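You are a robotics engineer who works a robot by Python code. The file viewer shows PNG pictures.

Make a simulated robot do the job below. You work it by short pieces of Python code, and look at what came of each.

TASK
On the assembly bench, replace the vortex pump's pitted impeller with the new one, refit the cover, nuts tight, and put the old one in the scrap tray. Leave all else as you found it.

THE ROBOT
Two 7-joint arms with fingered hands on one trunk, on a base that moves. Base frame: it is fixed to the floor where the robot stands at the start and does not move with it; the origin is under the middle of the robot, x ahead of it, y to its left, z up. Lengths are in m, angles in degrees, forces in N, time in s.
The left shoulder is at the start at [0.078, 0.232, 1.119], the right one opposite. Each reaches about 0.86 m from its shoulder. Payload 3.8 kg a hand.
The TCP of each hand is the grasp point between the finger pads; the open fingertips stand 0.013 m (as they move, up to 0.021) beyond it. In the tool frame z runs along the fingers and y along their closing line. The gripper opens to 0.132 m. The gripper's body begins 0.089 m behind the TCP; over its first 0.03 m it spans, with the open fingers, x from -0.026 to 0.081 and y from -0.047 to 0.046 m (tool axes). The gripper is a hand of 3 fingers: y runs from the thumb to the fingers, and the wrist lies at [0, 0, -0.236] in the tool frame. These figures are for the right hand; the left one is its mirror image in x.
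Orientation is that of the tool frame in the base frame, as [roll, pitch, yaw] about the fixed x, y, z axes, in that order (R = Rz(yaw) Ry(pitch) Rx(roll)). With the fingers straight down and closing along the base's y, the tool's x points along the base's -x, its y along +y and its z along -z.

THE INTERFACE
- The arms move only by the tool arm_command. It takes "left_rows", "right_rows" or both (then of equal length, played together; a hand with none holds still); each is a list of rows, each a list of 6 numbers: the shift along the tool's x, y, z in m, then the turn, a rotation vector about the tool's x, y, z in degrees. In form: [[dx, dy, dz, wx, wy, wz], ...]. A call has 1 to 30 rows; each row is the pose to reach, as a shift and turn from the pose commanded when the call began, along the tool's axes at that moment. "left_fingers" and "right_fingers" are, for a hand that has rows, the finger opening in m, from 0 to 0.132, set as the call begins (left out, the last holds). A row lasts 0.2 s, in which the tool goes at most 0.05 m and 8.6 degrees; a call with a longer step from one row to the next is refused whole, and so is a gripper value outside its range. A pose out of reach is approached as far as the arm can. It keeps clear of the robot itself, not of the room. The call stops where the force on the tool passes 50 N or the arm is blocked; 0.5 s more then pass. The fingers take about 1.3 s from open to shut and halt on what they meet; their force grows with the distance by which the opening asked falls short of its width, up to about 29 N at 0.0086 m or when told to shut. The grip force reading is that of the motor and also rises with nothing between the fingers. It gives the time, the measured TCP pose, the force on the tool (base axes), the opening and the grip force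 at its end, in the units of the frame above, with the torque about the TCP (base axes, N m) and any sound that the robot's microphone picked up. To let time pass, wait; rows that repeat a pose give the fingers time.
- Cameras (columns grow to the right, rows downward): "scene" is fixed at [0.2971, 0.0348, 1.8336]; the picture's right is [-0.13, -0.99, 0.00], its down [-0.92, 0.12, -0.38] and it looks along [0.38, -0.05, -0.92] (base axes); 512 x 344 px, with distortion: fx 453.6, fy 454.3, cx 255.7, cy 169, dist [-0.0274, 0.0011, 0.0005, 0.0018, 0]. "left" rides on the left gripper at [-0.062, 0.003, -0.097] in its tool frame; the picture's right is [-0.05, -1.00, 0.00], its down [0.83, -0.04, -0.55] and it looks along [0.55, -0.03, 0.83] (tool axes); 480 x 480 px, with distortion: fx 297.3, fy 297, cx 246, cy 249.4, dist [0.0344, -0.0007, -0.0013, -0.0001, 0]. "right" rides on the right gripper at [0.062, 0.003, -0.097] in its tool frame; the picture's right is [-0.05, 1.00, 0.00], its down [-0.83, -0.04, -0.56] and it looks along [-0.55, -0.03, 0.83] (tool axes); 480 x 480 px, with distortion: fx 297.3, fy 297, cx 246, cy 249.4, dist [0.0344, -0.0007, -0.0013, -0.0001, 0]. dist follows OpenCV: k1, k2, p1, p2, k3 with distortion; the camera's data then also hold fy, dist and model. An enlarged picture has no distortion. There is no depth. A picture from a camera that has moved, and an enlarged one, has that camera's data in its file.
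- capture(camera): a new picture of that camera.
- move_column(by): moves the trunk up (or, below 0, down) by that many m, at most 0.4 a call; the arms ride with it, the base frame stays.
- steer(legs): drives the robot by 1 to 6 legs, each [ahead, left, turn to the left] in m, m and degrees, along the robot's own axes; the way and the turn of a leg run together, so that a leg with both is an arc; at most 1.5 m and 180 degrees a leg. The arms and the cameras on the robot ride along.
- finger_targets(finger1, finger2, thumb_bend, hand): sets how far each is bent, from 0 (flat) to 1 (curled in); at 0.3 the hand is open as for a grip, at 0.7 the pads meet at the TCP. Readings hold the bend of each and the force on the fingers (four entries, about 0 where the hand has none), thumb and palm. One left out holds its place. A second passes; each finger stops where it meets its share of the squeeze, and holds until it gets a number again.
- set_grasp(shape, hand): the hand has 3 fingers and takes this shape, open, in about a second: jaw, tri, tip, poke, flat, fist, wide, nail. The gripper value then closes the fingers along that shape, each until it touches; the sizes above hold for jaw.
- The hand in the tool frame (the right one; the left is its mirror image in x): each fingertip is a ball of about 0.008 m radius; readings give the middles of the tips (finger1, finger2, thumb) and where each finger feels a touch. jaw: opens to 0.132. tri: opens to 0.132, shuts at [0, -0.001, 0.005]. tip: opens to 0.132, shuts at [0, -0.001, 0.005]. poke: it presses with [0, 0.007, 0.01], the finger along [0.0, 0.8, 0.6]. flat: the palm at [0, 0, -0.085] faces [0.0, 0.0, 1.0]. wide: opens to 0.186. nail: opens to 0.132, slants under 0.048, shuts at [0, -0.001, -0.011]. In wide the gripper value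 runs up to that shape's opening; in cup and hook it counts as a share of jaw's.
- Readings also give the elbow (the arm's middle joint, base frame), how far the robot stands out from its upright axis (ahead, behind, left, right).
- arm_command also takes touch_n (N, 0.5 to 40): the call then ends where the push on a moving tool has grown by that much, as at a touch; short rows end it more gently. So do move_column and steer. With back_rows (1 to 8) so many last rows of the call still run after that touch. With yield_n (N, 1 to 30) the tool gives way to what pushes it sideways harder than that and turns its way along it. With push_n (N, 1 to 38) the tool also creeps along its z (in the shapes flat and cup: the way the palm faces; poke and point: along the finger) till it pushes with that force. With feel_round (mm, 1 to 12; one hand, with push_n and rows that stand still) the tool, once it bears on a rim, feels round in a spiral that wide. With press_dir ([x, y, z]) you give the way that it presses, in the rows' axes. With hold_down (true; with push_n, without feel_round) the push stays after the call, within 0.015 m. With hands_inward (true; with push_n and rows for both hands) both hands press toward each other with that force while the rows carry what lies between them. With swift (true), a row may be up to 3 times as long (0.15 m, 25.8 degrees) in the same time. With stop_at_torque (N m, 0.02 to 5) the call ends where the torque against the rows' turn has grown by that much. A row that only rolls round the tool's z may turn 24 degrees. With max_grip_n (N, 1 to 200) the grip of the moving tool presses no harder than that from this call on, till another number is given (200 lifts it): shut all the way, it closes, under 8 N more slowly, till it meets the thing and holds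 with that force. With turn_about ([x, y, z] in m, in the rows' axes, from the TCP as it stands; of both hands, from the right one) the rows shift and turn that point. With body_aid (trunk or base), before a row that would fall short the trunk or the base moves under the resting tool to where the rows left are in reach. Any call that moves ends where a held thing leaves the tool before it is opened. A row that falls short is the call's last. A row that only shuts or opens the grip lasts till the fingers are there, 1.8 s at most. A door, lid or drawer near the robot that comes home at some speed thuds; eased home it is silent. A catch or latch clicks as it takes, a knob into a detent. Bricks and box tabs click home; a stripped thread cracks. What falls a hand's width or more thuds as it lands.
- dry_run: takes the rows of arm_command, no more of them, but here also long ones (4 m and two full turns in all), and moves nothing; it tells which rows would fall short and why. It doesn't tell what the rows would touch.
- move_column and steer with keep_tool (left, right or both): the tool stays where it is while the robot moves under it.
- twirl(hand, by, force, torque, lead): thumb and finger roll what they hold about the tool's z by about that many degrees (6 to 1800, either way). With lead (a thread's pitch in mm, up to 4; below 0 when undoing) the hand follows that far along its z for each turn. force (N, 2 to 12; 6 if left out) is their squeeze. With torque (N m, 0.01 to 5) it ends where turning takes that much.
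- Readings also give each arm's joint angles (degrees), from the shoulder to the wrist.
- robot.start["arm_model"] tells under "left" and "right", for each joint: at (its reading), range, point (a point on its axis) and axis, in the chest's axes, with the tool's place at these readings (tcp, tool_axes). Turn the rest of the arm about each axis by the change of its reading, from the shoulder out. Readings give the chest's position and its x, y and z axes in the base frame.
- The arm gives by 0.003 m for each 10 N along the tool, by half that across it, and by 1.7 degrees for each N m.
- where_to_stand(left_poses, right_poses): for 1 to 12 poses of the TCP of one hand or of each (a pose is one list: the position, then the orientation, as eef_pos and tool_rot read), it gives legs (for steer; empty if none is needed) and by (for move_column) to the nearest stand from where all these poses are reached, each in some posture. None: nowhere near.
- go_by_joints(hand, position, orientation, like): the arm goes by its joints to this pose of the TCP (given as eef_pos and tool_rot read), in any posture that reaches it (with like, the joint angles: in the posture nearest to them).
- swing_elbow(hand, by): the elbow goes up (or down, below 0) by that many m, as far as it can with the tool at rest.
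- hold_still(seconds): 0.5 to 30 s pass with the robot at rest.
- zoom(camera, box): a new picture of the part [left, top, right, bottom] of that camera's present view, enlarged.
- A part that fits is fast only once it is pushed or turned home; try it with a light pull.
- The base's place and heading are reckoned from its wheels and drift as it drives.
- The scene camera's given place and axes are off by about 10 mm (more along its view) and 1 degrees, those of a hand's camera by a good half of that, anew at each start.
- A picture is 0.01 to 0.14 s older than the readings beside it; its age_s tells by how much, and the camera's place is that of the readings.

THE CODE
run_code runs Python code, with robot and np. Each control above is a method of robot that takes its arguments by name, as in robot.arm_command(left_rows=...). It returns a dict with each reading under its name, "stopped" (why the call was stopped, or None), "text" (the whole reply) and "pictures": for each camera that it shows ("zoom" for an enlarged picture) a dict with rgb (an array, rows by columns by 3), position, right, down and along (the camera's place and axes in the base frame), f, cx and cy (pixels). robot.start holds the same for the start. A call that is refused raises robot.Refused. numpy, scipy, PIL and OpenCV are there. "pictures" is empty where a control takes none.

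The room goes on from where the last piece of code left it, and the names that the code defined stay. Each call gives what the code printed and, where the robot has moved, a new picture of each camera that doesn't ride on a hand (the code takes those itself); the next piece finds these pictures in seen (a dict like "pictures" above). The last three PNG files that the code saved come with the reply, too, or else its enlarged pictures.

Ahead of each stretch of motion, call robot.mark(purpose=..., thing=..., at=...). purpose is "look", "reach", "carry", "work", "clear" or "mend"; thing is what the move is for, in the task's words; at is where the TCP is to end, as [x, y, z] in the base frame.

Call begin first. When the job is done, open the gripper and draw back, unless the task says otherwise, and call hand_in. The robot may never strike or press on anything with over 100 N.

Request:
begin()

```text
The code runs in /workdir/runs/start0.
time: 0.0
left_eef_pos: [0.4381, 0.0179, 1.087]
left_tool_rot: [-179.9, 0.0, -179.9]
left_wrist_force: [1.1, -0.4, -0.6]
left_ft_torque: [-0.01, 0.01, 0.0]
left_grip_width: 0.1318
left_grasp_force: 0.0
left_shape: jaw
left_bend: [0.3, 0.3, 0.3]
left_finger forces: [0.0, 0.0, 0.0, 0.1, 0.1, 0.0]
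left_fingertips: [[-0.0119, 0.0742, 0.0059], [0.0121, 0.0736, 0.0047], [0.0004, -0.0749, 0.0036]]
left_joint angles: [139.0, 48.1, -79.0, 93.9, -60.8, 96.0, -12.0]
left_elbow: [0.3484, 0.3017, 1.2766]
right_eef_pos: [0.34, -0.2797, 1.1608]
right_tool_rot: [180.0, 0.1, -180.0]
right_wrist_force: [-0.2, 0.2, -0.5]
right_ft_torque: [0.04, 0.02, 0.03]
right_grip_width: 0.1321
right_grasp_force: 0.1
right_shape: jaw
right_bend: [0.3, 0.3, 0.3]
right_finger forces: [0.0, 0.0, 0.0, 0.0, 0.0, 0.1]
right_fingertips: [[0.0122, 0.0733, 0.0056], [-0.0119, 0.0731, 0.0046], [0.0, -0.0748, 0.0038]]
right_joint angles: [27.3, 136.5, 28.8, 107.4, -37.3, 98.5, 130.7]
right_elbow: [0.1089, -0.4544, 1.3298]
trunk travel left (down, up): [-0.4, 0.082]
robot x, y, heading: [-0.0002, 0.0031, 0.2]
stands out: [0.527, 0.28, 0.358, 0.536]
chest position: [0.0343, -0.0005, 1.1006]
chest axes: [[0.9148, 0.0, -0.4039], [0.0, 1.0, 0.0], [0.4039, 0.0, 0.9148]]
at 0 s; pictures: scene
```

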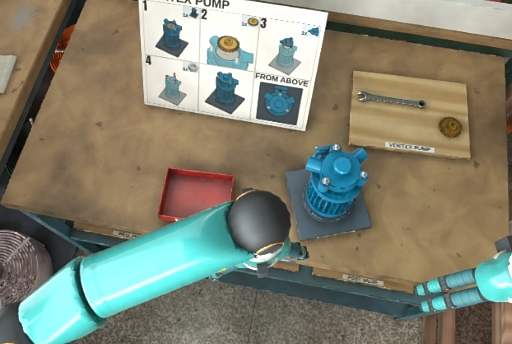

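```python
from PIL import Image
import json
print(robot.start.keys())
print(robot.start['text'] if 'text' in robot.start else '')
def save(p,name,scale=1):
    im=Image.fromarray(p['rgb'])
    if scale!=1: im=im.resize((int(im.width*scale),int(im.height*scale)),Image.LANCZOS)
    im.save(name)
z1=robot.zoom(camera='scene',box=[130,0,340,140])['pictures']['zoom']
z2=robot.zoom(camera='scene',box=[275,130,395,250])['pictures']['zoom']
z3=robot.zoom(camera='scene',box=[340,55,480,170])['pictures']['zoom']
for n,z in [('a',z1),('b',z2),('c',z3)]:
    print({k:(v if k!='rgb' else v.shape) for k,v in z.items()})
    save(z,n+'.png')
print({k:(v if k!='rgb' else v.shape) for k,v in robot.start['pictures']['scene'].items()})
print(robot.start['arm_model'])
```

```text
dict_keys(['stopped', 'text', 'time', 'left_eef_pos', 'left_tool_rot', 'left_wrist_force', 'left_ft_torque', 'left_grip_width', 'left_grasp_force', 'left_shape', 'left_bend', 'left_finger forces', 'left_fingertips', 'left_joint angles', 'left_elbow', 'right_eef_pos', 'right_tool_rot', 'right_wrist_force', 'right_ft_torque', 'right_grip_width', 'right_grasp_force', 'right_shape', 'right_bend', 'right_finger forces', 'right_fingertips', 'right_joint angles', 'right_elbow', 'trunk travel left (down, up)', 'robot x, y, heading', 'stands out', 'chest position', 'chest axes', 'pictures', 'arm_model'])
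time: 0.0
left_eef_pos: [0.4381, 0.0179, 1.087]
left_tool_rot: [-179.9, 0.0, -179.9]
left_wrist_force: [1.1, -0.4, -0.6]
left_ft_torque: [-0.01, 0.01, 0.0]
left_grip_width: 0.1318
left_grasp_force: 0.0
left_shape: jaw
left_bend: [0.3, 0.3, 0.3]
left_finger forces: [0.0, 0.0, 0.0, 0.1, 0.1, 0.0]
left_fingertips: [[-0.0119, 0.0742, 0.0059], [0.0121, 0.0736, 0.0047], [0.0004, -0.0749, 0.0036]]
left_joint angles: [139.0, 48.1, -79.0, 93.9, -60.8, 96.0, -12.0]
left_elbow: [0.3484, 0.3017, 1.2766]
right_eef_pos: [0.34, -0.2797, 1.1608]
right_tool_rot: [180.0, 0.1, -180.0]
right_wrist_force: [-0.2, 0.2, -0.5]
right_ft_torque: [0.04, 0.02, 0.03]
right_grip_width: 0.1321
right_grasp_force: 0.1
right_shape: jaw
right_bend: [0.3, 0.3, 0.3]
right_finger forces: [0.0, 0.0, 0.0, 0.0, 0.0, 0.1]
right_fingertips: [[0.0122, 0.0733, 0.0056], [-0.0119, 0.0731, 0.0046], [0.0, -0.0748, 0.0038]]
right_joint angles: [27.3, 136.5, 28.8, 107.4, -37.3, 98.5, 130.7]
right_elbow: [0.1089, -0.4544, 1.3298]
trunk travel left (down, up): [-0.4, 0.082]
robot x, y, heading: [-0.0002, 0.0031, 0.2]
stands out: [0.527, 0.28, 0.358, 0.536]
chest position: [0.0343, -0.0005, 1.1006]
chest axes: [[0.9148, 0.0, -0.4039], [0.0, 1.0, 0.0], [0.4039, 0.0, 0.9148]]
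{'position': array([0.2971, 0.0348, 1.8336]), 'right': array([-0.1334, -0.9911,  0.    ]), 'down': array([-0.9162,  0.1233, -0.3813]), 'along': array([ 0.3779, -0.0509, -0.9245]), 'f': 1099.0, 'cx': 307.1, 'cy': 413.8, 'age_s': 0.102, 'rgb': (346, 512, 3)}
{'position': array([0.2971, 0.0348, 1.8336]), 'right': array([-0.1334, -0.9911,  0.    ]), 'down': array([-0.9162,  0.1233, -0.3813]), 'along': array([ 0.3779, -0.0509, -0.9245]), 'f': 1305.2, 'cx': 27.4, 'cy': 112.2, 'age_s': 0.102, 'rgb': (346, 512, 3)}
{'position': array([0.2971, 0.0348, 1.8336]), 'right': array([-0.1334, -0.9911,  0.    ]), 'down': array([-0.9162,  0.1233, -0.3813]), 'along': array([ 0.3779, -0.0509, -0.9245]), 'f': 1355.5, 'cx': -207.1, 'cy': 342.5, 'age_s': 0.102, 'rgb': (346, 512, 3)}
{'position': array([0.2971, 0.0348, 1.8336]), 'right': array([-0.1334, -0.9911,  0.    ]), 'down': array([-0.9162,  0.1233, -0.3813]), 'along': array([ 0.3779, -0.0509, -0.9245]), 'f': 453.6, 'cx': 255.7, 'cy': 169.0, 'fy': 454.3, 'dist': array([-0.0274,  0.0011,  0.0005,  0.0018,  0.    ]), 'model': 'radial', 'age_s': 0.102, 'rgb': (344, 512, 3)}
{'left': {'at': [139.01, 48.08, -79.02, 93.87, -60.77, 96.02, -12.05], 'range': [[-66.0, 170.0], [-23.0, 147.0], [-147.0, 147.0], [2.0, 144.0], [-164.0, 164.0], [-115.0, 115.0], [-172.0, 172.0]], 'point': [[0.02, 0.1739, 0.0], [0.0334, 0.2323, 0.0342], [0.0878, 0.2612, 0.1087], [0.2204, 0.3005, 0.2895], [0.2515, 0.2148, 0.33], [0.2815, 0.0181, 0.3667], [0.3038, 0.0181, 0.3164]], 'axis': [[0.0, -0.9553, -0.2955], [-0.7548, -0.1938, 0.6266], [-0.5629, -0.299, -0.7706], [0.8051, 0.0124, -0.593], [-0.1484, 0.9722, -0.1812], [0.8942, 0.2102, 0.3952], [-0.4044, 0.0009, 0.9146]], 'slides': [False, False, False, False, False, False, False], 'tcp': [0.3771, 0.0179, 0.1505], 'tool_axes':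 [[-0.9146, -0.0015, -0.4044], [-0.001, 1.0, -0.0014], [0.4044, -0.0009, -0.9146]]}, 'right': {'at': [27.34, 136.5, 28.81, 107.44, -37.25, 98.52, 130.69], 'range': [[-66.0, 170.0], [-23.0, 147.0], [-147.0, 147.0], [2.0, 144.0], [-164.0, 164.0], [-115.0, 115.0], [-172.0, 172.0]], 'point': [[0.02, -0.1739, 0.0], [0.0294, -0.2422, 0.0022], [0.0076, -0.3104, 0.0673], [-0.0258, -0.4559, 0.2391], [0.0326, -0.4104, 0.3058], [0.1593, -0.2799, 0.3946], [0.1815, -0.2799, 0.3443]], 'axis': [[0.0, -0.9553, 0.2955], [-0.8883, -0.1357, -0.4388], [-0.2249, -0.7045, 0.6732], [-0.779, 0.545, 0.3101], [0.6258, 0.6448, 0.4388], [-0.5964, 0.7582, -0.2637], [0.4044, 0.0, -0.9146]], 'slides': [False, False, False, False, False, False, False], 'tcp': [0.2548, -0.2799, 0.1784], 'tool_axes': [[-0.9146, 0.0, -0.4044], [0.0, 1.0, 0.0], [0.4044, 0.0, -0.9146]]}}
at 0 s; pictures: a.png, b.png, c.png
```

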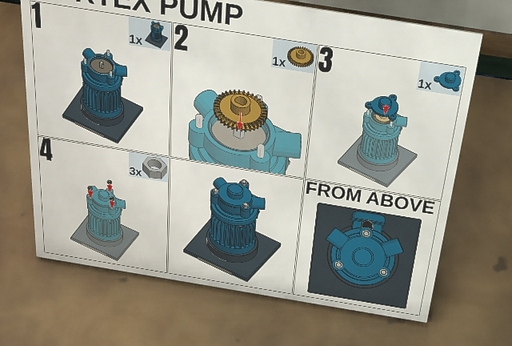

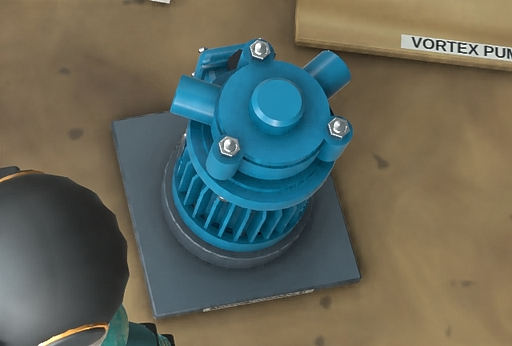

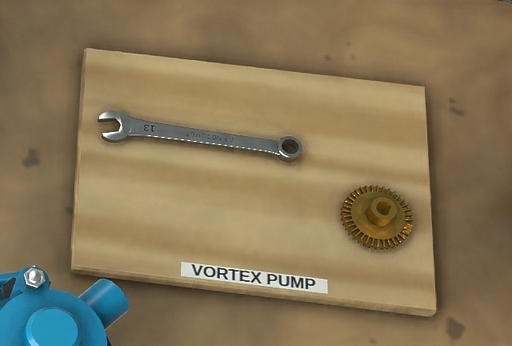

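```python
import cv2
def zoom(cam,box): return robot.zoom(camera=cam,box=box)['pictures']['zoom']
def cap(cam): return robot.capture(camera=cam)['pictures'][cam]
a=zoom('scene',[195,5,260,70]); b=zoom('scene',[140,0,205,65]); c=zoom('scene',[250,65,315,130]); d=zoom('scene',[255,10,325,75])
im=np.vstack([np.hstack([b['rgb'],a['rgb']]),np.hstack([d['rgb'],c['rgb']])])
Image.fromarray(im).resize((im.shape[1]*3//2,im.shape[0]*3//2),Image.LANCZOS).save('a.png')
L0=cap('left');R0=cap('right')
save(L0,'b.png',2);save(R0,'c.png',2)
for p in (L0,R0): print({k:(v if k!='rgb' else v.shape) for k,v in p.items()})
```

```text
{'position': array([0.5021, 0.0215, 1.1829]), 'right': array([ 5.470e-02, -9.985e-01,  3.000e-04]), 'down': array([-0.8306, -0.0453,  0.555 ]), 'along': array([-0.5542, -0.0306, -0.8318]), 'f': 297.3, 'cx': 246.0, 'cy': 249.4, 'fy': 297.0, 'dist': array([ 0.0344, -0.0007, -0.0013, -0.0001,  0.    ]), 'model': 'radial', 'age_s': 0.032, 'rgb': (480, 480, 3)}
{'position': array([ 0.2754, -0.2756,  1.2569]), 'right': array([ 5.200e-02,  9.987e-01, -1.000e-04]), 'down': array([ 0.8292, -0.0432,  0.5572]), 'along': array([ 0.5565, -0.029 , -0.8304]), 'f': 297.3, 'cx': 246.0, 'cy': 249.4, 'fy': 297.0, 'dist': array([ 0.0344, -0.0007, -0.0013, -0.0001,  0.    ]), 'model': 'radial', 'age_s': 0.035, 'rgb': (480, 480, 3)}
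at 0 s; pictures: a.png, b.png, c.png
```

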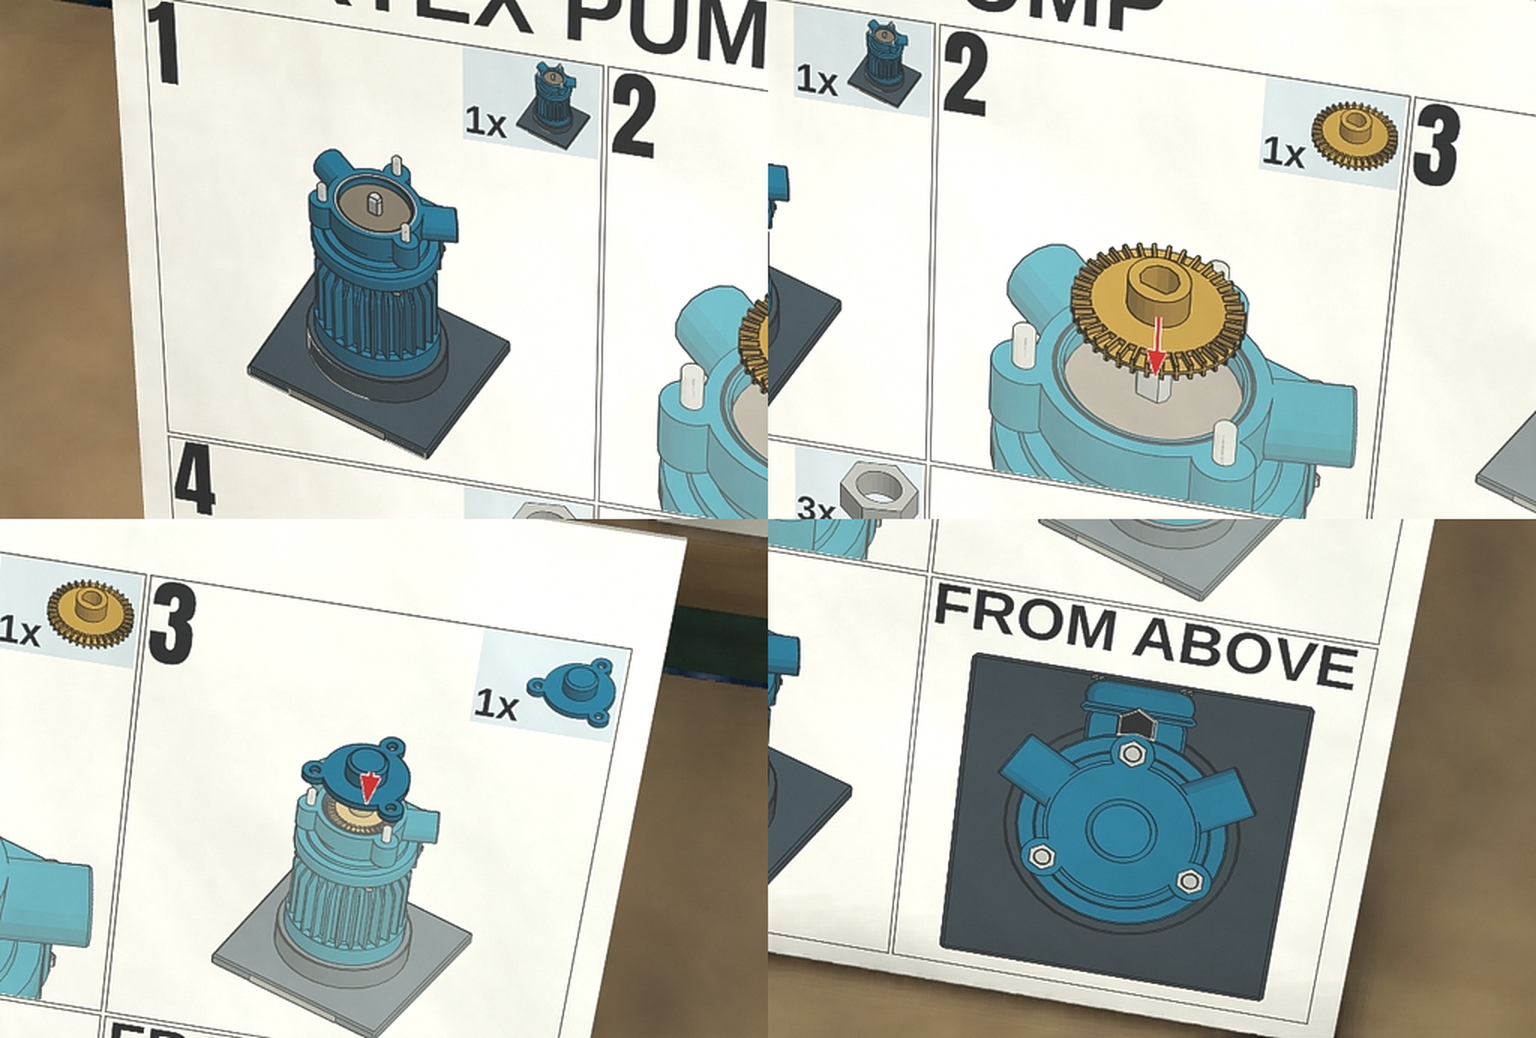

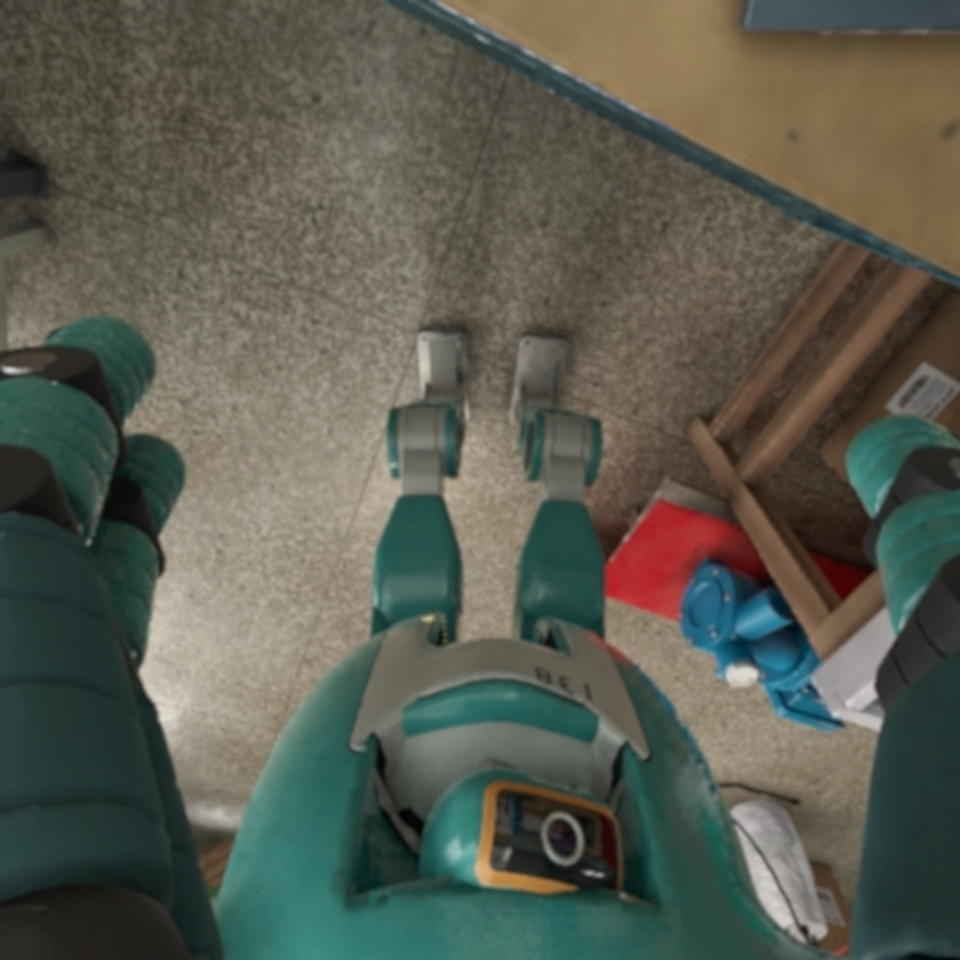

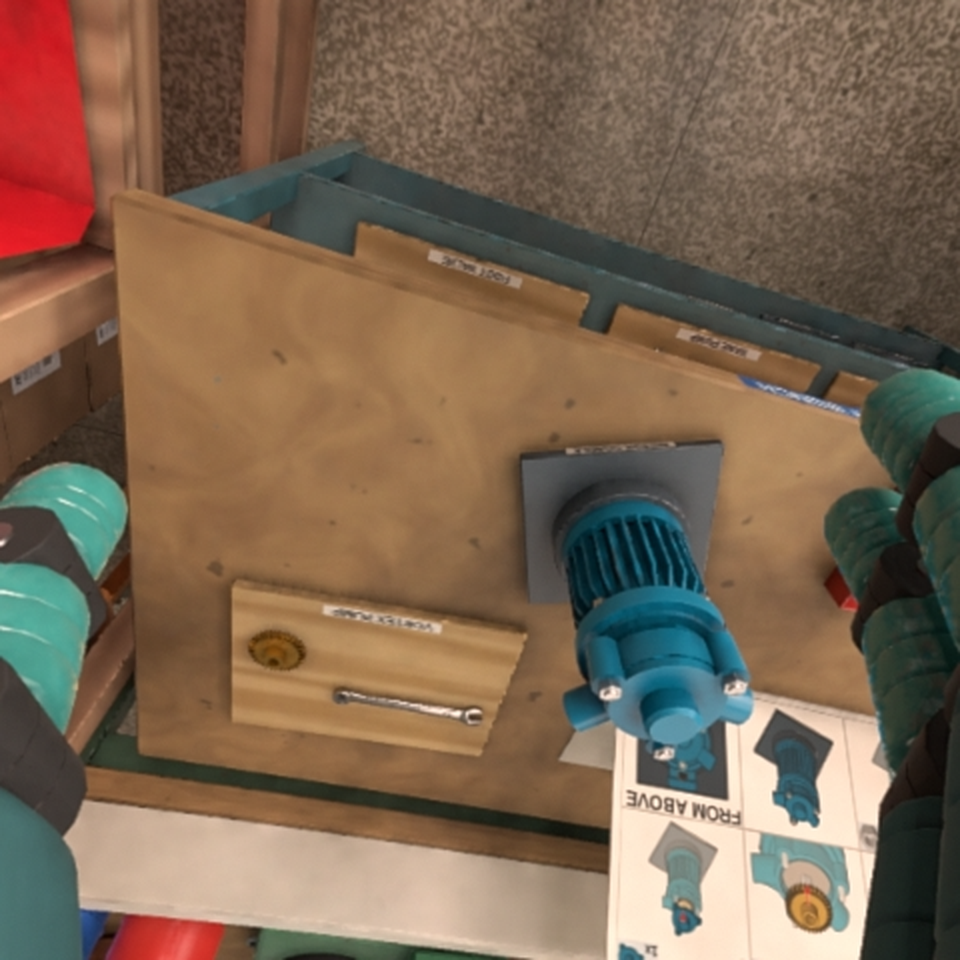

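```python
def ray(p,u,v):
    u=float(u);v=float(v)
    fy=p.get('fy',p['f'])
    if 'dist' in p:
        K=np.array([[p['f'],0,p['cx']],[0,fy,p['cy']],[0,0,1]])
        x,y=cv2.undistortPoints(np.array([[[u,v]]]),K,np.array(p['dist']))[0,0]
    else:
        x=(u-p['cx'])/p['f'];y=(v-p['cy'])/fy
    d=x*np.array(p['right'])+y*np.array(p['down'])+np.array(p['along'])
    return np.array(p['position']),d/np.linalg.norm(d)
def onz(p,u,v,z):
    o,d=ray(p,u,v);return o+d*(z-o[2])/d[2]
def tri(obs):
    A=np.zeros((3,3));b=np.zeros(3);rs=[]
    for p,u,v in obs:
        o,d=ray(p,u,v);M=np.eye(3)-np.outer(d,d);A+=M;b+=M@o;rs.append((o,M))
    X=np.linalg.solve(A,b)
    return X,[round(float(np.linalg.norm(M@(X-o))),4) for o,M in rs]
def proj(p,X):
    X=np.atleast_2d(X)-np.array(p['position'])
    c=np.stack([X@np.array(p['right']),X@np.array(p['down']),X@np.array(p['along'])],1)
    x=c[:,0]/c[:,2];y=c[:,1]/c[:,2]
    if 'dist' in p:
        k1,k2,p1,p2,k3=p['dist'];r2=x*x+y*y;s=1+k1*r2+k2*r2*r2+k3*r2**3
        x,y=x*s+2*p1*x*y+p2*(r2+2*x*x),y*s+p1*(r2+2*y*y)+2*p2*x*y
    return np.stack([p['f']*x+p['cx'],p.get('fy',p['f'])*y+p['cy']],1)
from PIL import ImageDraw
def grid(p,scale=2,step=50,marks=None):
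    im=Image.fromarray(p['rgb']);im=im.resize((im.width*scale,im.height*scale),Image.LANCZOS)
    d=ImageDraw.Draw(im)
    for x in range(0,p['rgb'].shape[1],step):
        d.line([((x+.5)*scale,0),((x+.5)*scale,8)],fill=(255,255,0));d.text(((x+.5)*scale+2,8),str(x),fill=(255,255,0))
    for y in range(0,p['rgb'].shape[0],step):
        d.line([(0,(y+.5)*scale),(8,(y+.5)*scale)],fill=(255,255,0));d.text((10,(y+.5)*scale-4),str(y),fill=(255,255,0))
    if marks is not None:
        for u,v in marks:
            u=(u+.5)*scale;v=(v+.5)*scale
            d.ellipse([u-1.5,v-1.5,u+1.5,v+1.5],fill=(255,0,0))
    return im
np.set_printoptions(precision=4,suppress=True,linewidth=150)
rp=zoom('right',[275,285,385,395]); rw=zoom('right',[110,270,270,400]); sp=zoom('scene',[295,135,375,200])
grid(rp).save('a.png');grid(rw).save('b.png');grid(sp).save('c.png')
for p in (rp,rw,sp): print({k:(v if k!='rgb' else v.shape) for k,v in p.items()})
```

```text
{'position': array([ 0.2754, -0.2756,  1.2569]), 'right': array([ 0.052 ,  0.9987, -0.0001]), 'down': array([ 0.8292, -0.0432,  0.5572]), 'along': array([ 0.5565, -0.029 , -0.8304]), 'f': 1305.0, 'cx': -126.0, 'cy': -155.8, 'age_s': 0.035, 'rgb': (480, 480, 3)}
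{'position': array([ 0.2754, -0.2756,  1.2569]), 'right': array([ 0.052 ,  0.9987, -0.0001]), 'down': array([ 0.8292, -0.0432,  0.5572]), 'along': array([ 0.5565, -0.029 , -0.8304]), 'f': 897.3, 'cx': 407.4, 'cy': -17.1, 'age_s': 0.035, 'rgb': (480, 480, 3)}
{'position': array([0.2971, 0.0348, 1.8336]), 'right': array([-0.1334, -0.9911,  0.    ]), 'down': array([-0.9162,  0.1233, -0.3813]), 'along': array([ 0.3779, -0.0509, -0.9245]), 'f': 2413.0, 'cx': -166.1, 'cy': 180.9, 'age_s': 0.102, 'rgb': (346, 512, 3)}
at 0 s; pictures: a.png, b.png, c.png
```

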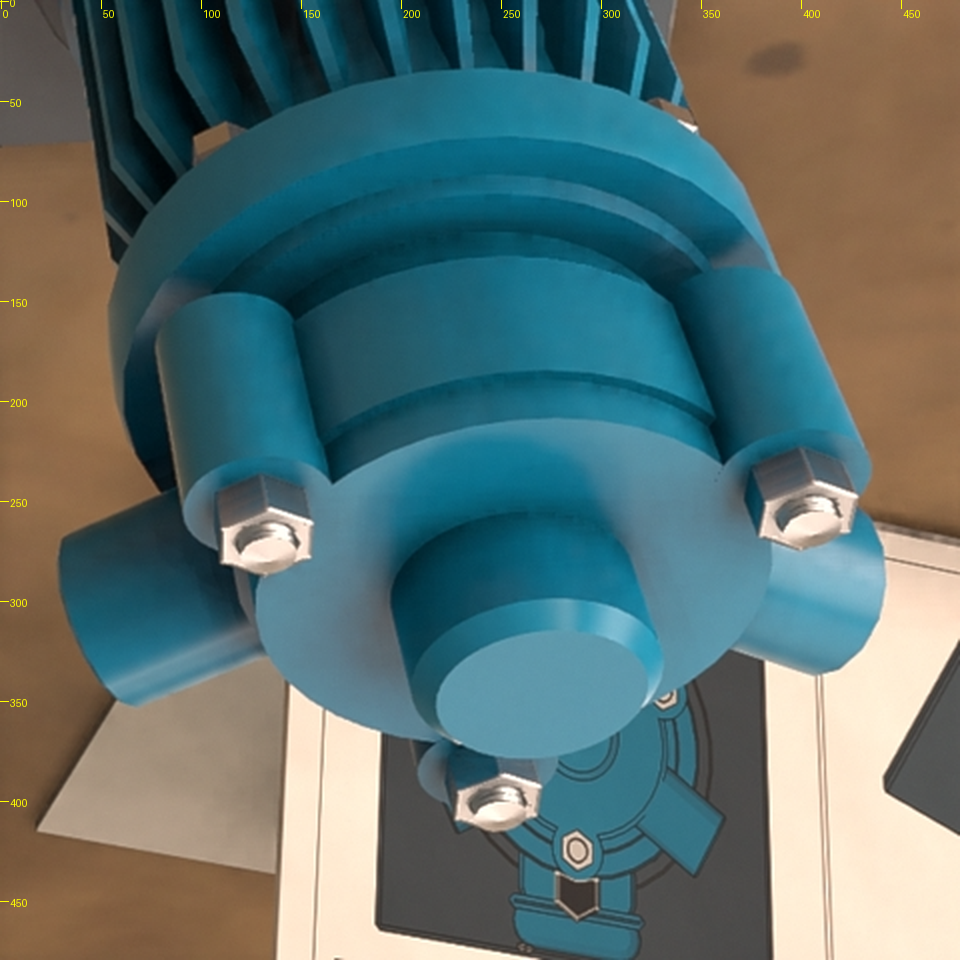

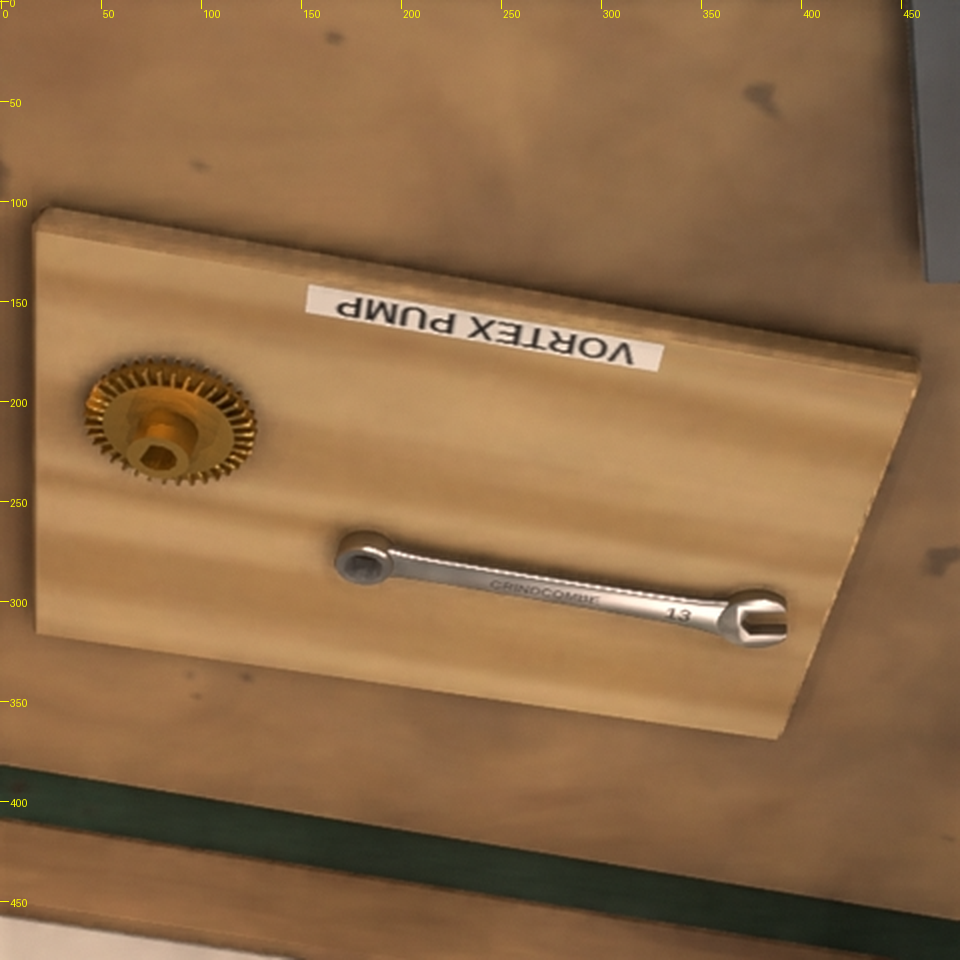

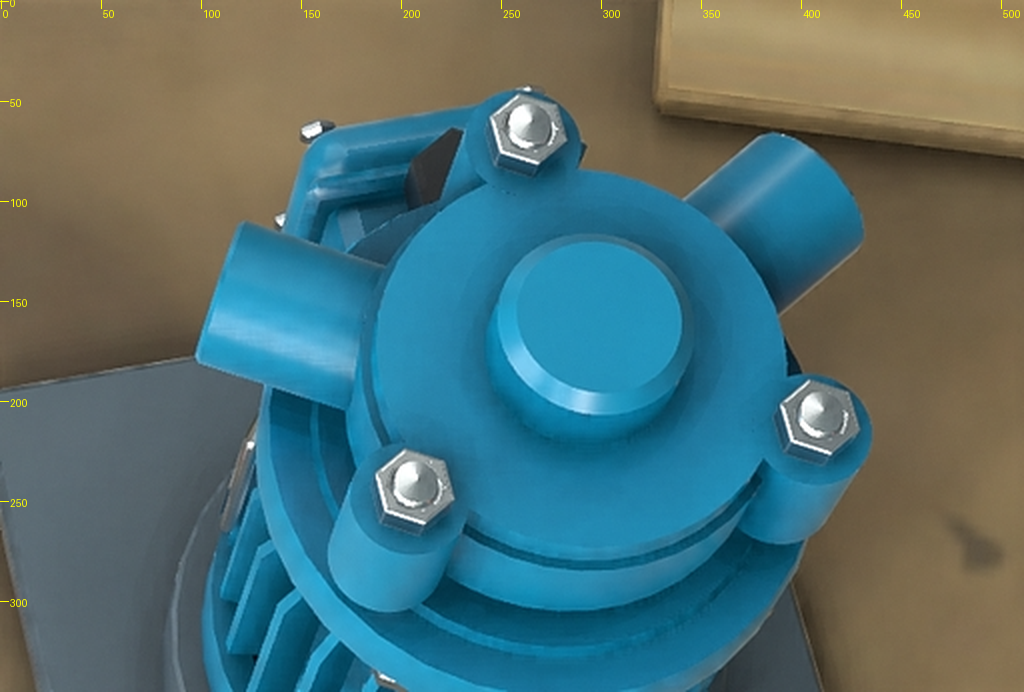

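```python
S0=cap('scene')
pts={'A(left near)':[(sp,207,241),(rp,405.5,259)],'B(right near)':[(sp,411,206),(rp,133,274)],'C(far)':[(sp,264,62),(rp,249,403)],'boss':[(sp,299,160),(rp,271,347)],
'board nl':[(z3,71,269),(rw,459,188)],'board nr':[(z3,436,310),(rw,17,114)],'board fl':[(z3,86,48),(rw,390,369)],'board fr':[(z3,424,86),(rw,17,315)],
'ring':[(z3,290,147),(rw,181,282)],'imp':[(z3,383,207),(rw,78,228)],'open':[(z3,112,126),(rw,380,312)],
'plate nl':[(z2,152,314),(R0,361,222)],'plate nr':[(z2,360,277),(R0,260,228)]}
for k,o in pts.items(): print(k,*tri(o))
a=zoom('scene',[350,80,435,120]);b=zoom('scene',[430,105,472,147]);c=zoom('right',[120,305,160,345]);d=zoom('right',[160,325,245,385])
save(a,'a.png',2)
Image.fromarray(np.hstack([np.pad(b['rgb'],((0,134),(0,0),(0,0))),c['rgb']])).resize((1488,720),Image.LANCZOS).save('b.png');save(d,'c.png',2)
```

```text
A(left near) [ 0.5898 -0.1407  1.0137] [0.0012, 0.0012]
B(right near) [ 0.5941 -0.2178  1.0123] [0.0011, 0.0011]
C(far) [ 0.659  -0.1768  1.0121] [0.0004, 0.0004]
boss [ 0.6132 -0.1783  1.024 ] [0.0005, 0.0005]
board nl [ 0.7519 -0.2626  0.8084] [0.0015, 0.0015]
board nr [ 0.6796 -0.5632  0.7939] [0.0024, 0.0024]
board fl [ 0.9666 -0.324   0.8077] [0.0028, 0.0028]
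board fr [ 0.8925 -0.6226  0.797 ] [0.0051, 0.0051]
ring [ 0.84   -0.4765  0.8114] [0.0029, 0.0029]
imp [ 0.7695 -0.5362  0.817 ] [0.0032, 0.0032]
open [ 0.8798 -0.3264  0.8148] [0.0026, 0.0026]
plate nl [ 0.5278 -0.0957  0.8142] [0.0011, 0.0011]
plate nr [ 0.5358 -0.2667  0.8072] [0.003, 0.003]
at 0 s; pictures: a.png, b.png, c.png
```

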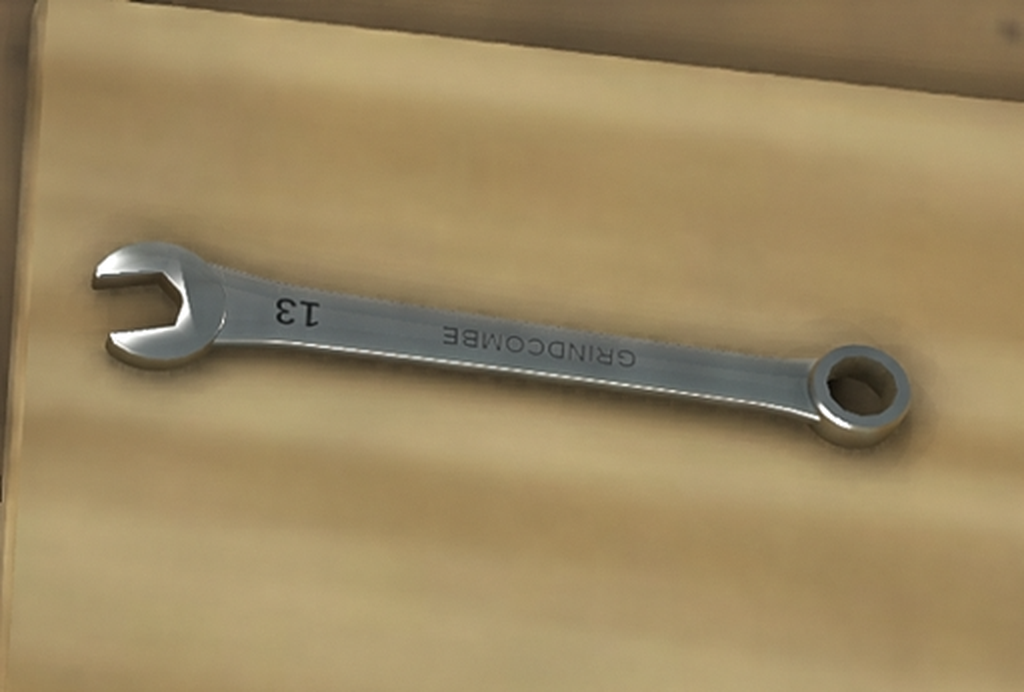

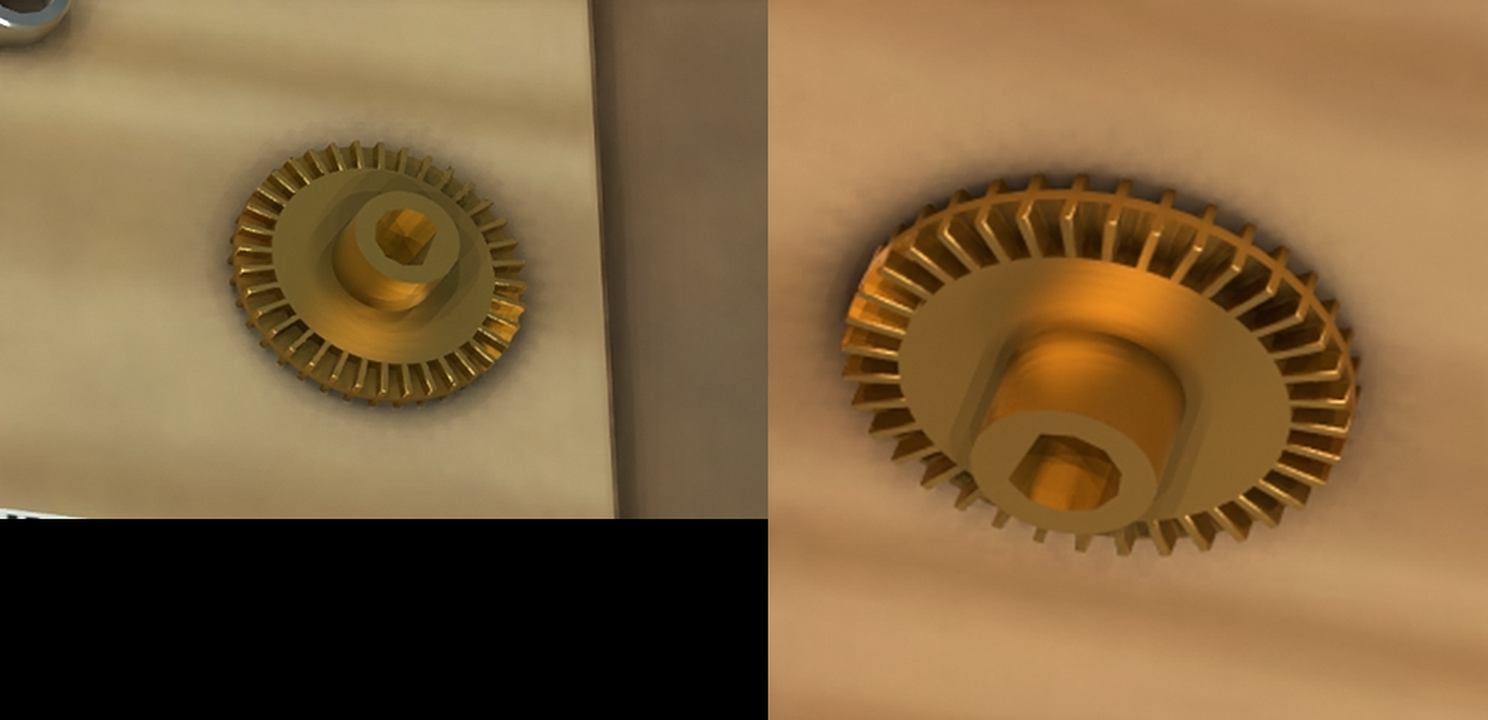

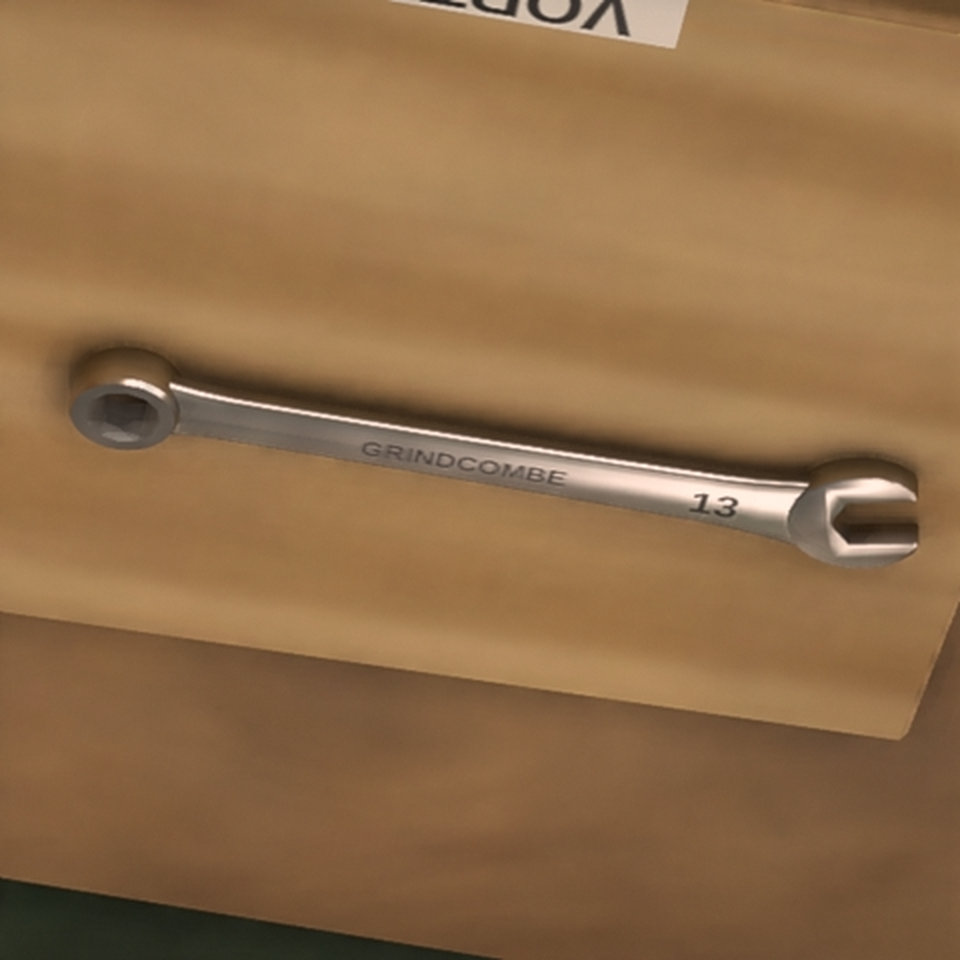

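```python
import time
from scipy.spatial.transform import Rotation as Ro
for uv in [(57,99),(250,162),(430,209)]: print('edge R',onz(R0,*uv,0.795))
for uv in [(1,203),(150,232),(350,270),(424,284)]: print('edge S',onz(S0,*uv,0.795))
for uv in [(167,168),(235,176),(158,216),(228,224)]: print('tray',onz(S0,*uv,0.825))
for uv in [(144,104),(304,130)]: print('card bottom',onz(S0,*uv,0.795))
print('card corner',tri([(S0,304,130),(R0,307,345)]))
def Rd(xdir,tilt=None):
    # tool z down, tool x pointing at base heading xdir
    a=np.radians(xdir);x=np.array([np.cos(a),np.sin(a),0]);z=np.array([0,0,-1.]);return np.stack([x,np.cross(z,x),z],1)
def rpy(R): return Ro.from_matrix(R).as_euler('xyz',degrees=True)
def P6(p,R): return [float(v) for v in list(p)+list(rpy(R))]
rposes=[P6([0.852,-0.43,0.815],Rd(-105)),P6([0.77,-0.536,0.81],Rd(180)),P6([0.48,-0.14,1.01],Rd(180)),P6([0.54,-0.31,1.01],Rd(-120)),P6([0.659,-0.29,1.01],Rd(-90)),P6([0.659,-0.177,1.05],Rd(180)),P6([0.59,-0.14,1.05],Rd(180))]
print(robot.where_to_stand(right_poses=rposes)['text'])
print(robot.where_to_stand(right_poses=rposes+[P6([0.66,0.1,0.83],Rd(-120))])['text'])
print(robot.where_to_stand(right_poses=rposes,left_poses=[P6([0.614,-0.178,1.02],Rd(150)),P6([0.66,0.1,0.83],Rd(180))])['text'])
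print(robot.where_to_stand(right_poses=rposes[:1])['text'])
print(robot.where_to_stand(right_poses=rposes[2:])['text'])
```

```text
edge R [ 0.3232 -0.5381  0.795 ]
edge R [ 0.4214 -0.277   0.795 ]
edge R [0.5191 0.0238 0.795 ]
edge S [0.7161 0.6031 0.795 ]
edge S [0.5964 0.2451 0.795 ]
edge S [ 0.4475 -0.2015  0.795 ]
edge S [ 0.3942 -0.3601  0.795 ]
tray [0.7405 0.191  0.825 ]
tray [0.6981 0.0307 0.825 ]
tray [0.6233 0.2189 0.825 ]
tray [0.5829 0.0604 0.825 ]
card bottom [0.9448 0.2454 0.795 ]
card bottom [ 0.8123 -0.1597  0.795 ]
card corner (array([ 0.7991, -0.1628,  0.838 ]), [0.0127, 0.0127])
legs: [[0.15, -0.15, 0.0], [0.0, 0.0, 30.0]]
by: 0.0
legs: [[0.15, -0.075, 0.0], [0.0, 0.0, 30.0]]
by: -0.1
legs: [[0.15, -0.15, 0.0], [0.0, 0.0, 15.0]]
by: 0.0
legs: [[0.15, -0.15, 0.0], [0.0, 0.0, 60.0]]
by: 0.0
legs: [[0.15, 0.0, 0.0]]
by: 0.0
at 0 s; pictures: scene
```

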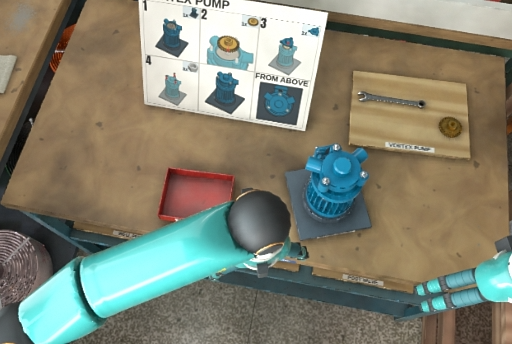

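```python
from scipy.optimize import least_squares
AM=robot.start['arm_model']
CH0=(np.array(robot.start['chest position']),np.array(robot.start['chest axes']).T)
def fk(h,q,ch=CH0):
    m=AM[h];R=np.eye(3);t=np.zeros(3);el=None
    for i in range(7):
        a=np.array(m['axis'][i]);a=a/np.linalg.norm(a);p=np.array(m['point'][i])
        if i==3: el=R@p+t
        Ri=Ro.from_rotvec(a*np.radians(q[i]-m['at'][i])).as_matrix()
        t=R@(p-Ri@p)+t;R=R@Ri
    T=np.array(m['tool_axes']).T
    return ch[0]+ch[1]@(R@np.array(m['tcp'])+t),ch[1]@R@T,ch[0]+ch[1]@el
def ik(h,p,R,q0,ch=CH0,w=0.002):
    rg=np.array(AM[h]['range']);q0=np.clip(q0,rg[:,0]+1,rg[:,1]-1)
    def f(q):
        pp,RR,_=fk(h,q,ch)
        return np.r_[(pp-p)*100,Ro.from_matrix(RR.T@R).as_rotvec()*20,w*(q-q0)]
    s=least_squares(f,q0,bounds=(rg[:,0]+.5,rg[:,1]-.5))
    return s.x,np.linalg.norm(s.fun[:3])/100,np.degrees(np.linalg.norm(s.fun[3:6])/20)
def chest_at(x,y,hd):
    Rz=Ro.from_euler('z',hd,degrees=True).as_matrix();return (np.array([x,y,0])+Rz@CH0[0],Rz@CH0[1])
print(fk('right',AM['right']['at']))
for st in [(0.20,-0.13,0),(0.17,-0.15,10),(0.18,-0.12,5)]:
    ch=chest_at(*st);print(st)
    q=np.array(AM['right']['at'])
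    for nm,p,R in [('wrench',[0.848,-0.445,0.815],Rd(-105)),('A',[0.49,-0.21,1.005],Rd(-145)),('A2',[0.47,-0.14,1.005],Rd(-180)),('B',[0.53,-0.32,1.005],Rd(-120)),('C',[0.659,-0.30,1.005],Rd(-90)),('C2',[0.72,-0.28,1.005],Rd(-60)),('imp',[0.77,-0.536,0.815],Rd(-150)),('impin',[0.614,-0.178,1.0],Rd(-150)),('impin',[0.614,-0.178,1.0],Rd(-90)),('impin',[0.614,-0.178,1.0],Rd(150))]:
        qq,e,er=ik('right',np.array(p),R,q,ch);print(' R',nm,qq.round(0),round(e,4),round(er,1),fk('right',qq,ch)[2])
    q=np.array(AM['left']['at'])
    for nm,p,R in [('A',[0.59,-0.141,1.005],Rd(180)),('B',[0.594,-0.218,1.005],Rd(180)),('C',[0.659,-0.177,1.005],Rd(180)),('C',[0.659,-0.177,1.005],Rd(90)),('C',[0.659,-0.177,1.005],Rd(-90)),('bench',[0.56,-0.02,0.80],Rd(180)),('bench',[0.56,-0.02,0.80],Rd(90)),('tray',[0.66,0.12,0.82],Rd(180))]:
        qq,e,er=ik('left',np.array(p),R,q,ch);print(' L',nm,qq.round(0),round(e,4),round(er,1),fk('left',qq,ch)[2])
for uv in [(222,167),(270,170),(370,320),(305,295),(350,213),(410,320)]: print('floor',uv,onz(L0,*uv,0.0),onz(L0,*uv,0.2))
a=zoom('right',[270,205,350,245]);Image.fromarray(a['rgb'][::-1,::-1]).resize((960,960)).save('a.png')
save(zoom('scene',[300,215,370,245]),'b.png',2)
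```

```text
(array([ 0.3394, -0.2804,  1.1609]), array([[-1.    ,  0.    ,  0.0005],
       [ 0.    ,  1.    ,  0.    ],
       [-0.0005,  0.    , -1.    ]]), array([ 0.1073, -0.4564,  1.3297]))
(0.2, -0.13, 0)
 R wrench [-65. 146.  73.  74. -71.  55.  40.] 0.0449 12.8 [ 0.4926 -0.5657  1.1635]
 R A [-33. 146.  90. 131. -56.  75. 144.] 0.0133 4.4 [ 0.4572 -0.5363  1.28  ]
 R A2 [-22. 146.  80. 132. -48.  61. 171.] 0.0459 14.7 [ 0.4368 -0.5321  1.3047]
 R B [  3. 142.  42. 130. -46.  69.  91.] 0.0 0.0 [ 0.3715 -0.557   1.3313]
 R C [-47. 146.  90. 101. -66.  88.  59.] 0.0021 0.7 [ 0.4807 -0.546   1.2352]
 R C2 [-49. 146.  90.  95. -69.  82.  24.] 0.0246 8.3 [ 0.4834 -0.5479  1.2273]
 R imp [-65. 146.  66.  64. -62.  66.  72.] 0.0007 0.2 [ 0.4918 -0.5675  1.1605]
 R impin [-43. 146.  90. 116. -65.  72. 135.] 0.0394 12.8 [ 0.4755 -0.5431  1.2477]
 R impin [-43. 146.  90. 116. -65.  72.  75.] 0.0394 12.8 [ 0.4755 -0.5431  1.2477]
 R impin [-29. 146.  70. 111. -48.  63. 171.] 0.0451 18.0 [ 0.4543 -0.5371  1.2825]
 L A [135.  45. -81. 108. -66.  85.   1.] 0.0 0.0 [0.5678 0.157  1.2533]
 L B [137.  31. -82.  94. -65.  86.   1.] 0.0 0.0 [0.5726 0.0801 1.2523]
 L C [134.  36. -83.  88. -67.  88. -10.] 0.0 0.0 [0.5789 0.1111 1.2393]
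 L C [128.  35. -75.  88. -73.  94. -98.] 0.0 0.0 [0.5883 0.1121 1.2132]
 L C [144.  36. -97.  88. -57.  79.  75.] 0.0 0.0 [0.5574 0.1012 1.283 ]
 L bench [109.  59. -93. 130. -98.  72.   6.] 0.0 0.0 [0.5617 0.2632 1.1324]
 L bench [112.  58. -97. 130. -97.  69. -83.] 0.0 0.0 [0.5631 0.258  1.1464]
 L tray [110.  78. -96. 115. -87.  69. -31.] 0.0 0.0 [0.4921 0.3435 1.1626]
(0.17, -0.15, 10)
 R wrench [-65. 146.  66.  63. -62.  61.  36.] 0.0208 6.3 [ 0.5334 -0.53    1.1606]
 R A [-28. 146.  82. 129. -54.  77. 149.] 0.0001 0.0 [ 0.485  -0.505   1.2913]
 R A2 [-17. 146.  71. 128. -45.  62. 171.] 0.0346 12.5 [ 0.4635 -0.506   1.3135]
 R B [  9. 134.  35. 132. -49.  73.  97.] 0.0 0.0 [ 0.3979 -0.5791  1.3107]
 R C [-14. 146.  44. 103. -48.  73.  51.] 0.0 0.0 [ 0.461  -0.5126  1.312 ]
 R C2 [-51. 146.  90.  87. -69.  91.  25.] 0.0028 0.9 [ 0.5236 -0.5133  1.222 ]
 R imp [  58.   77.  -27.   79. -101.   93.   82.] 0.0 0.0 [ 0.484  -0.6223  1.0401]
 R impin [-45. 146.  90. 110. -65.  80. 139.] 0.0198 6.7 [ 0.5158 -0.5099  1.2418]
 R impin [-45. 146.  90. 110. -65.  80.  79.] 0.0198 6.7 [ 0.5158 -0.5099  1.2418]
 R impin [-22. 146.  57. 107. -44.  65. 171.] 0.0319 15.1 [ 0.478  -0.5085  1.2972]
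 L A [135.  35. -81.  94. -67.  87. -12.] 0.0 0.0 [0.501  0.1445 1.244 ]
 L B [138.  22. -81.  81. -66.  88. -12.] 0.0 0.0 [0.5055 0.0677 1.2417]
 L C [135.  24. -83.  71. -68.  90. -24.] 0.0 0.0 [0.5115 0.0828 1.2287]
 L C [ 131.   23.  -77.   71.  -73.   94. -113.] 0.0 0.0 [0.5175 0.0846 1.211 ]
 L C [141.  24. -94.  71. -58.  84.  62.] 0.0 0.0 [0.4984 0.0748 1.2588]
 L bench [112.  49. -93. 117. -93.  71.  -8.] 0.0 0.0 [0.4896 0.2538 1.1341]
 L bench [113.  49. -95. 117. -92.  70. -98.] 0.0 0.0 [0.4902 0.2521 1.1388]
 L tray [111.  62. -93.  97. -84.  72. -42.] 0.0 0.0 [0.4475 0.3103 1.146 ]
(0.18, -0.12, 5)
 R wrench [-65. 146.  69.  66. -65.  58.  35.] 0.0318 9.4 [ 0.5091 -0.5296  1.1616]
 R A [-23. 146.  77. 129. -52.  75. 142.] 0.0001 0.0 [ 0.4525 -0.5003  1.3028]
 R A2 [-19. 146.  75. 130. -47.  64. 171.] 0.0315 10.9 [ 0.4448 -0.5     1.3105]
 R B [  8. 135.  36. 130. -49.  73.  92.] 0.0 0.0 [ 0.3733 -0.5649  1.311 ]
 R C [-19. 146.  50. 101. -51.  75.  49.] 0.0 0.0 [ 0.4502 -0.5052  1.3018]
 R C2 [-51. 146.  90.  88. -69.  88.  22.] 0.009 3.0 [ 0.5004 -0.5126  1.2226]
 R imp [-55. 146.  41.  62. -43.  59.  63.] 0.0 0.0 [ 0.5034 -0.5293  1.1866]
 R impin [-44. 146.  90. 112. -65.  79. 135.] 0.0224 7.5 [ 0.4925 -0.5084  1.2432]
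 R impin [-44. 146.  90. 112. -65.  79.  75.] 0.0224 7.5 [ 0.4925 -0.5084  1.2432]
 R impin [-25. 146.  63. 108. -47.  67. 171.] 0.0316 14.1 [ 0.4615 -0.5035  1.2911]
 L A [135.  36. -82.  97. -66.  86.  -6.] 0.0 0.0 [0.5328 0.1525 1.248 ]
 L B [138.  23. -82.  83. -66.  87.  -7.] 0.0 0.0 [0.5331 0.0748 1.2447]
 L C [135.  26. -83.  75. -68.  90. -18.] 0.0 0.0 [0.5406 0.0975 1.2323]
 L C [ 131.   26.  -77.   75.  -73.   94. -107.] 0.0 0.0 [0.5476 0.0989 1.2122]
 L C [142.  26. -95.  75. -57.  82.  68.] 0.0 0.0 [0.5246 0.089  1.2665]
 L bench [111.  51. -93. 121. -94.  72.  -0.] 0.0 0.0 [0.5303 0.2616 1.1326]
 L bench [113.  50. -95. 121. -94.  70. -90.] 0.0 0.0 [0.531  0.2587 1.1407]
 L tray [111.  67. -94. 105. -85.  71. -34.] 0.0 0.0 [0.4772 0.3363 1.1523]
floor (222, 167) [0.107  0.0962 0.    ] [0.1738 0.0836 0.2   ]
floor (270, 170) [ 0.1053 -0.0979  0.    ] [ 0.1724 -0.0777  0.2   ]
floor (370, 320) [-0.7269 -0.7466  0.    ] [-0.5191 -0.6167  0.2   ]
floor (305, 295) [-0.5606 -0.3514  0.    ] [-0.3809 -0.2884  0.2   ]
floor (350, 213) [-0.0688 -0.4687  0.    ] [ 0.0277 -0.3858  0.2   ]
floor (410, 320) [-0.7129 -0.9673  0.    ] [-0.5075 -0.8001  0.2   ]
at 0 s; pictures: a.png, b.png
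```

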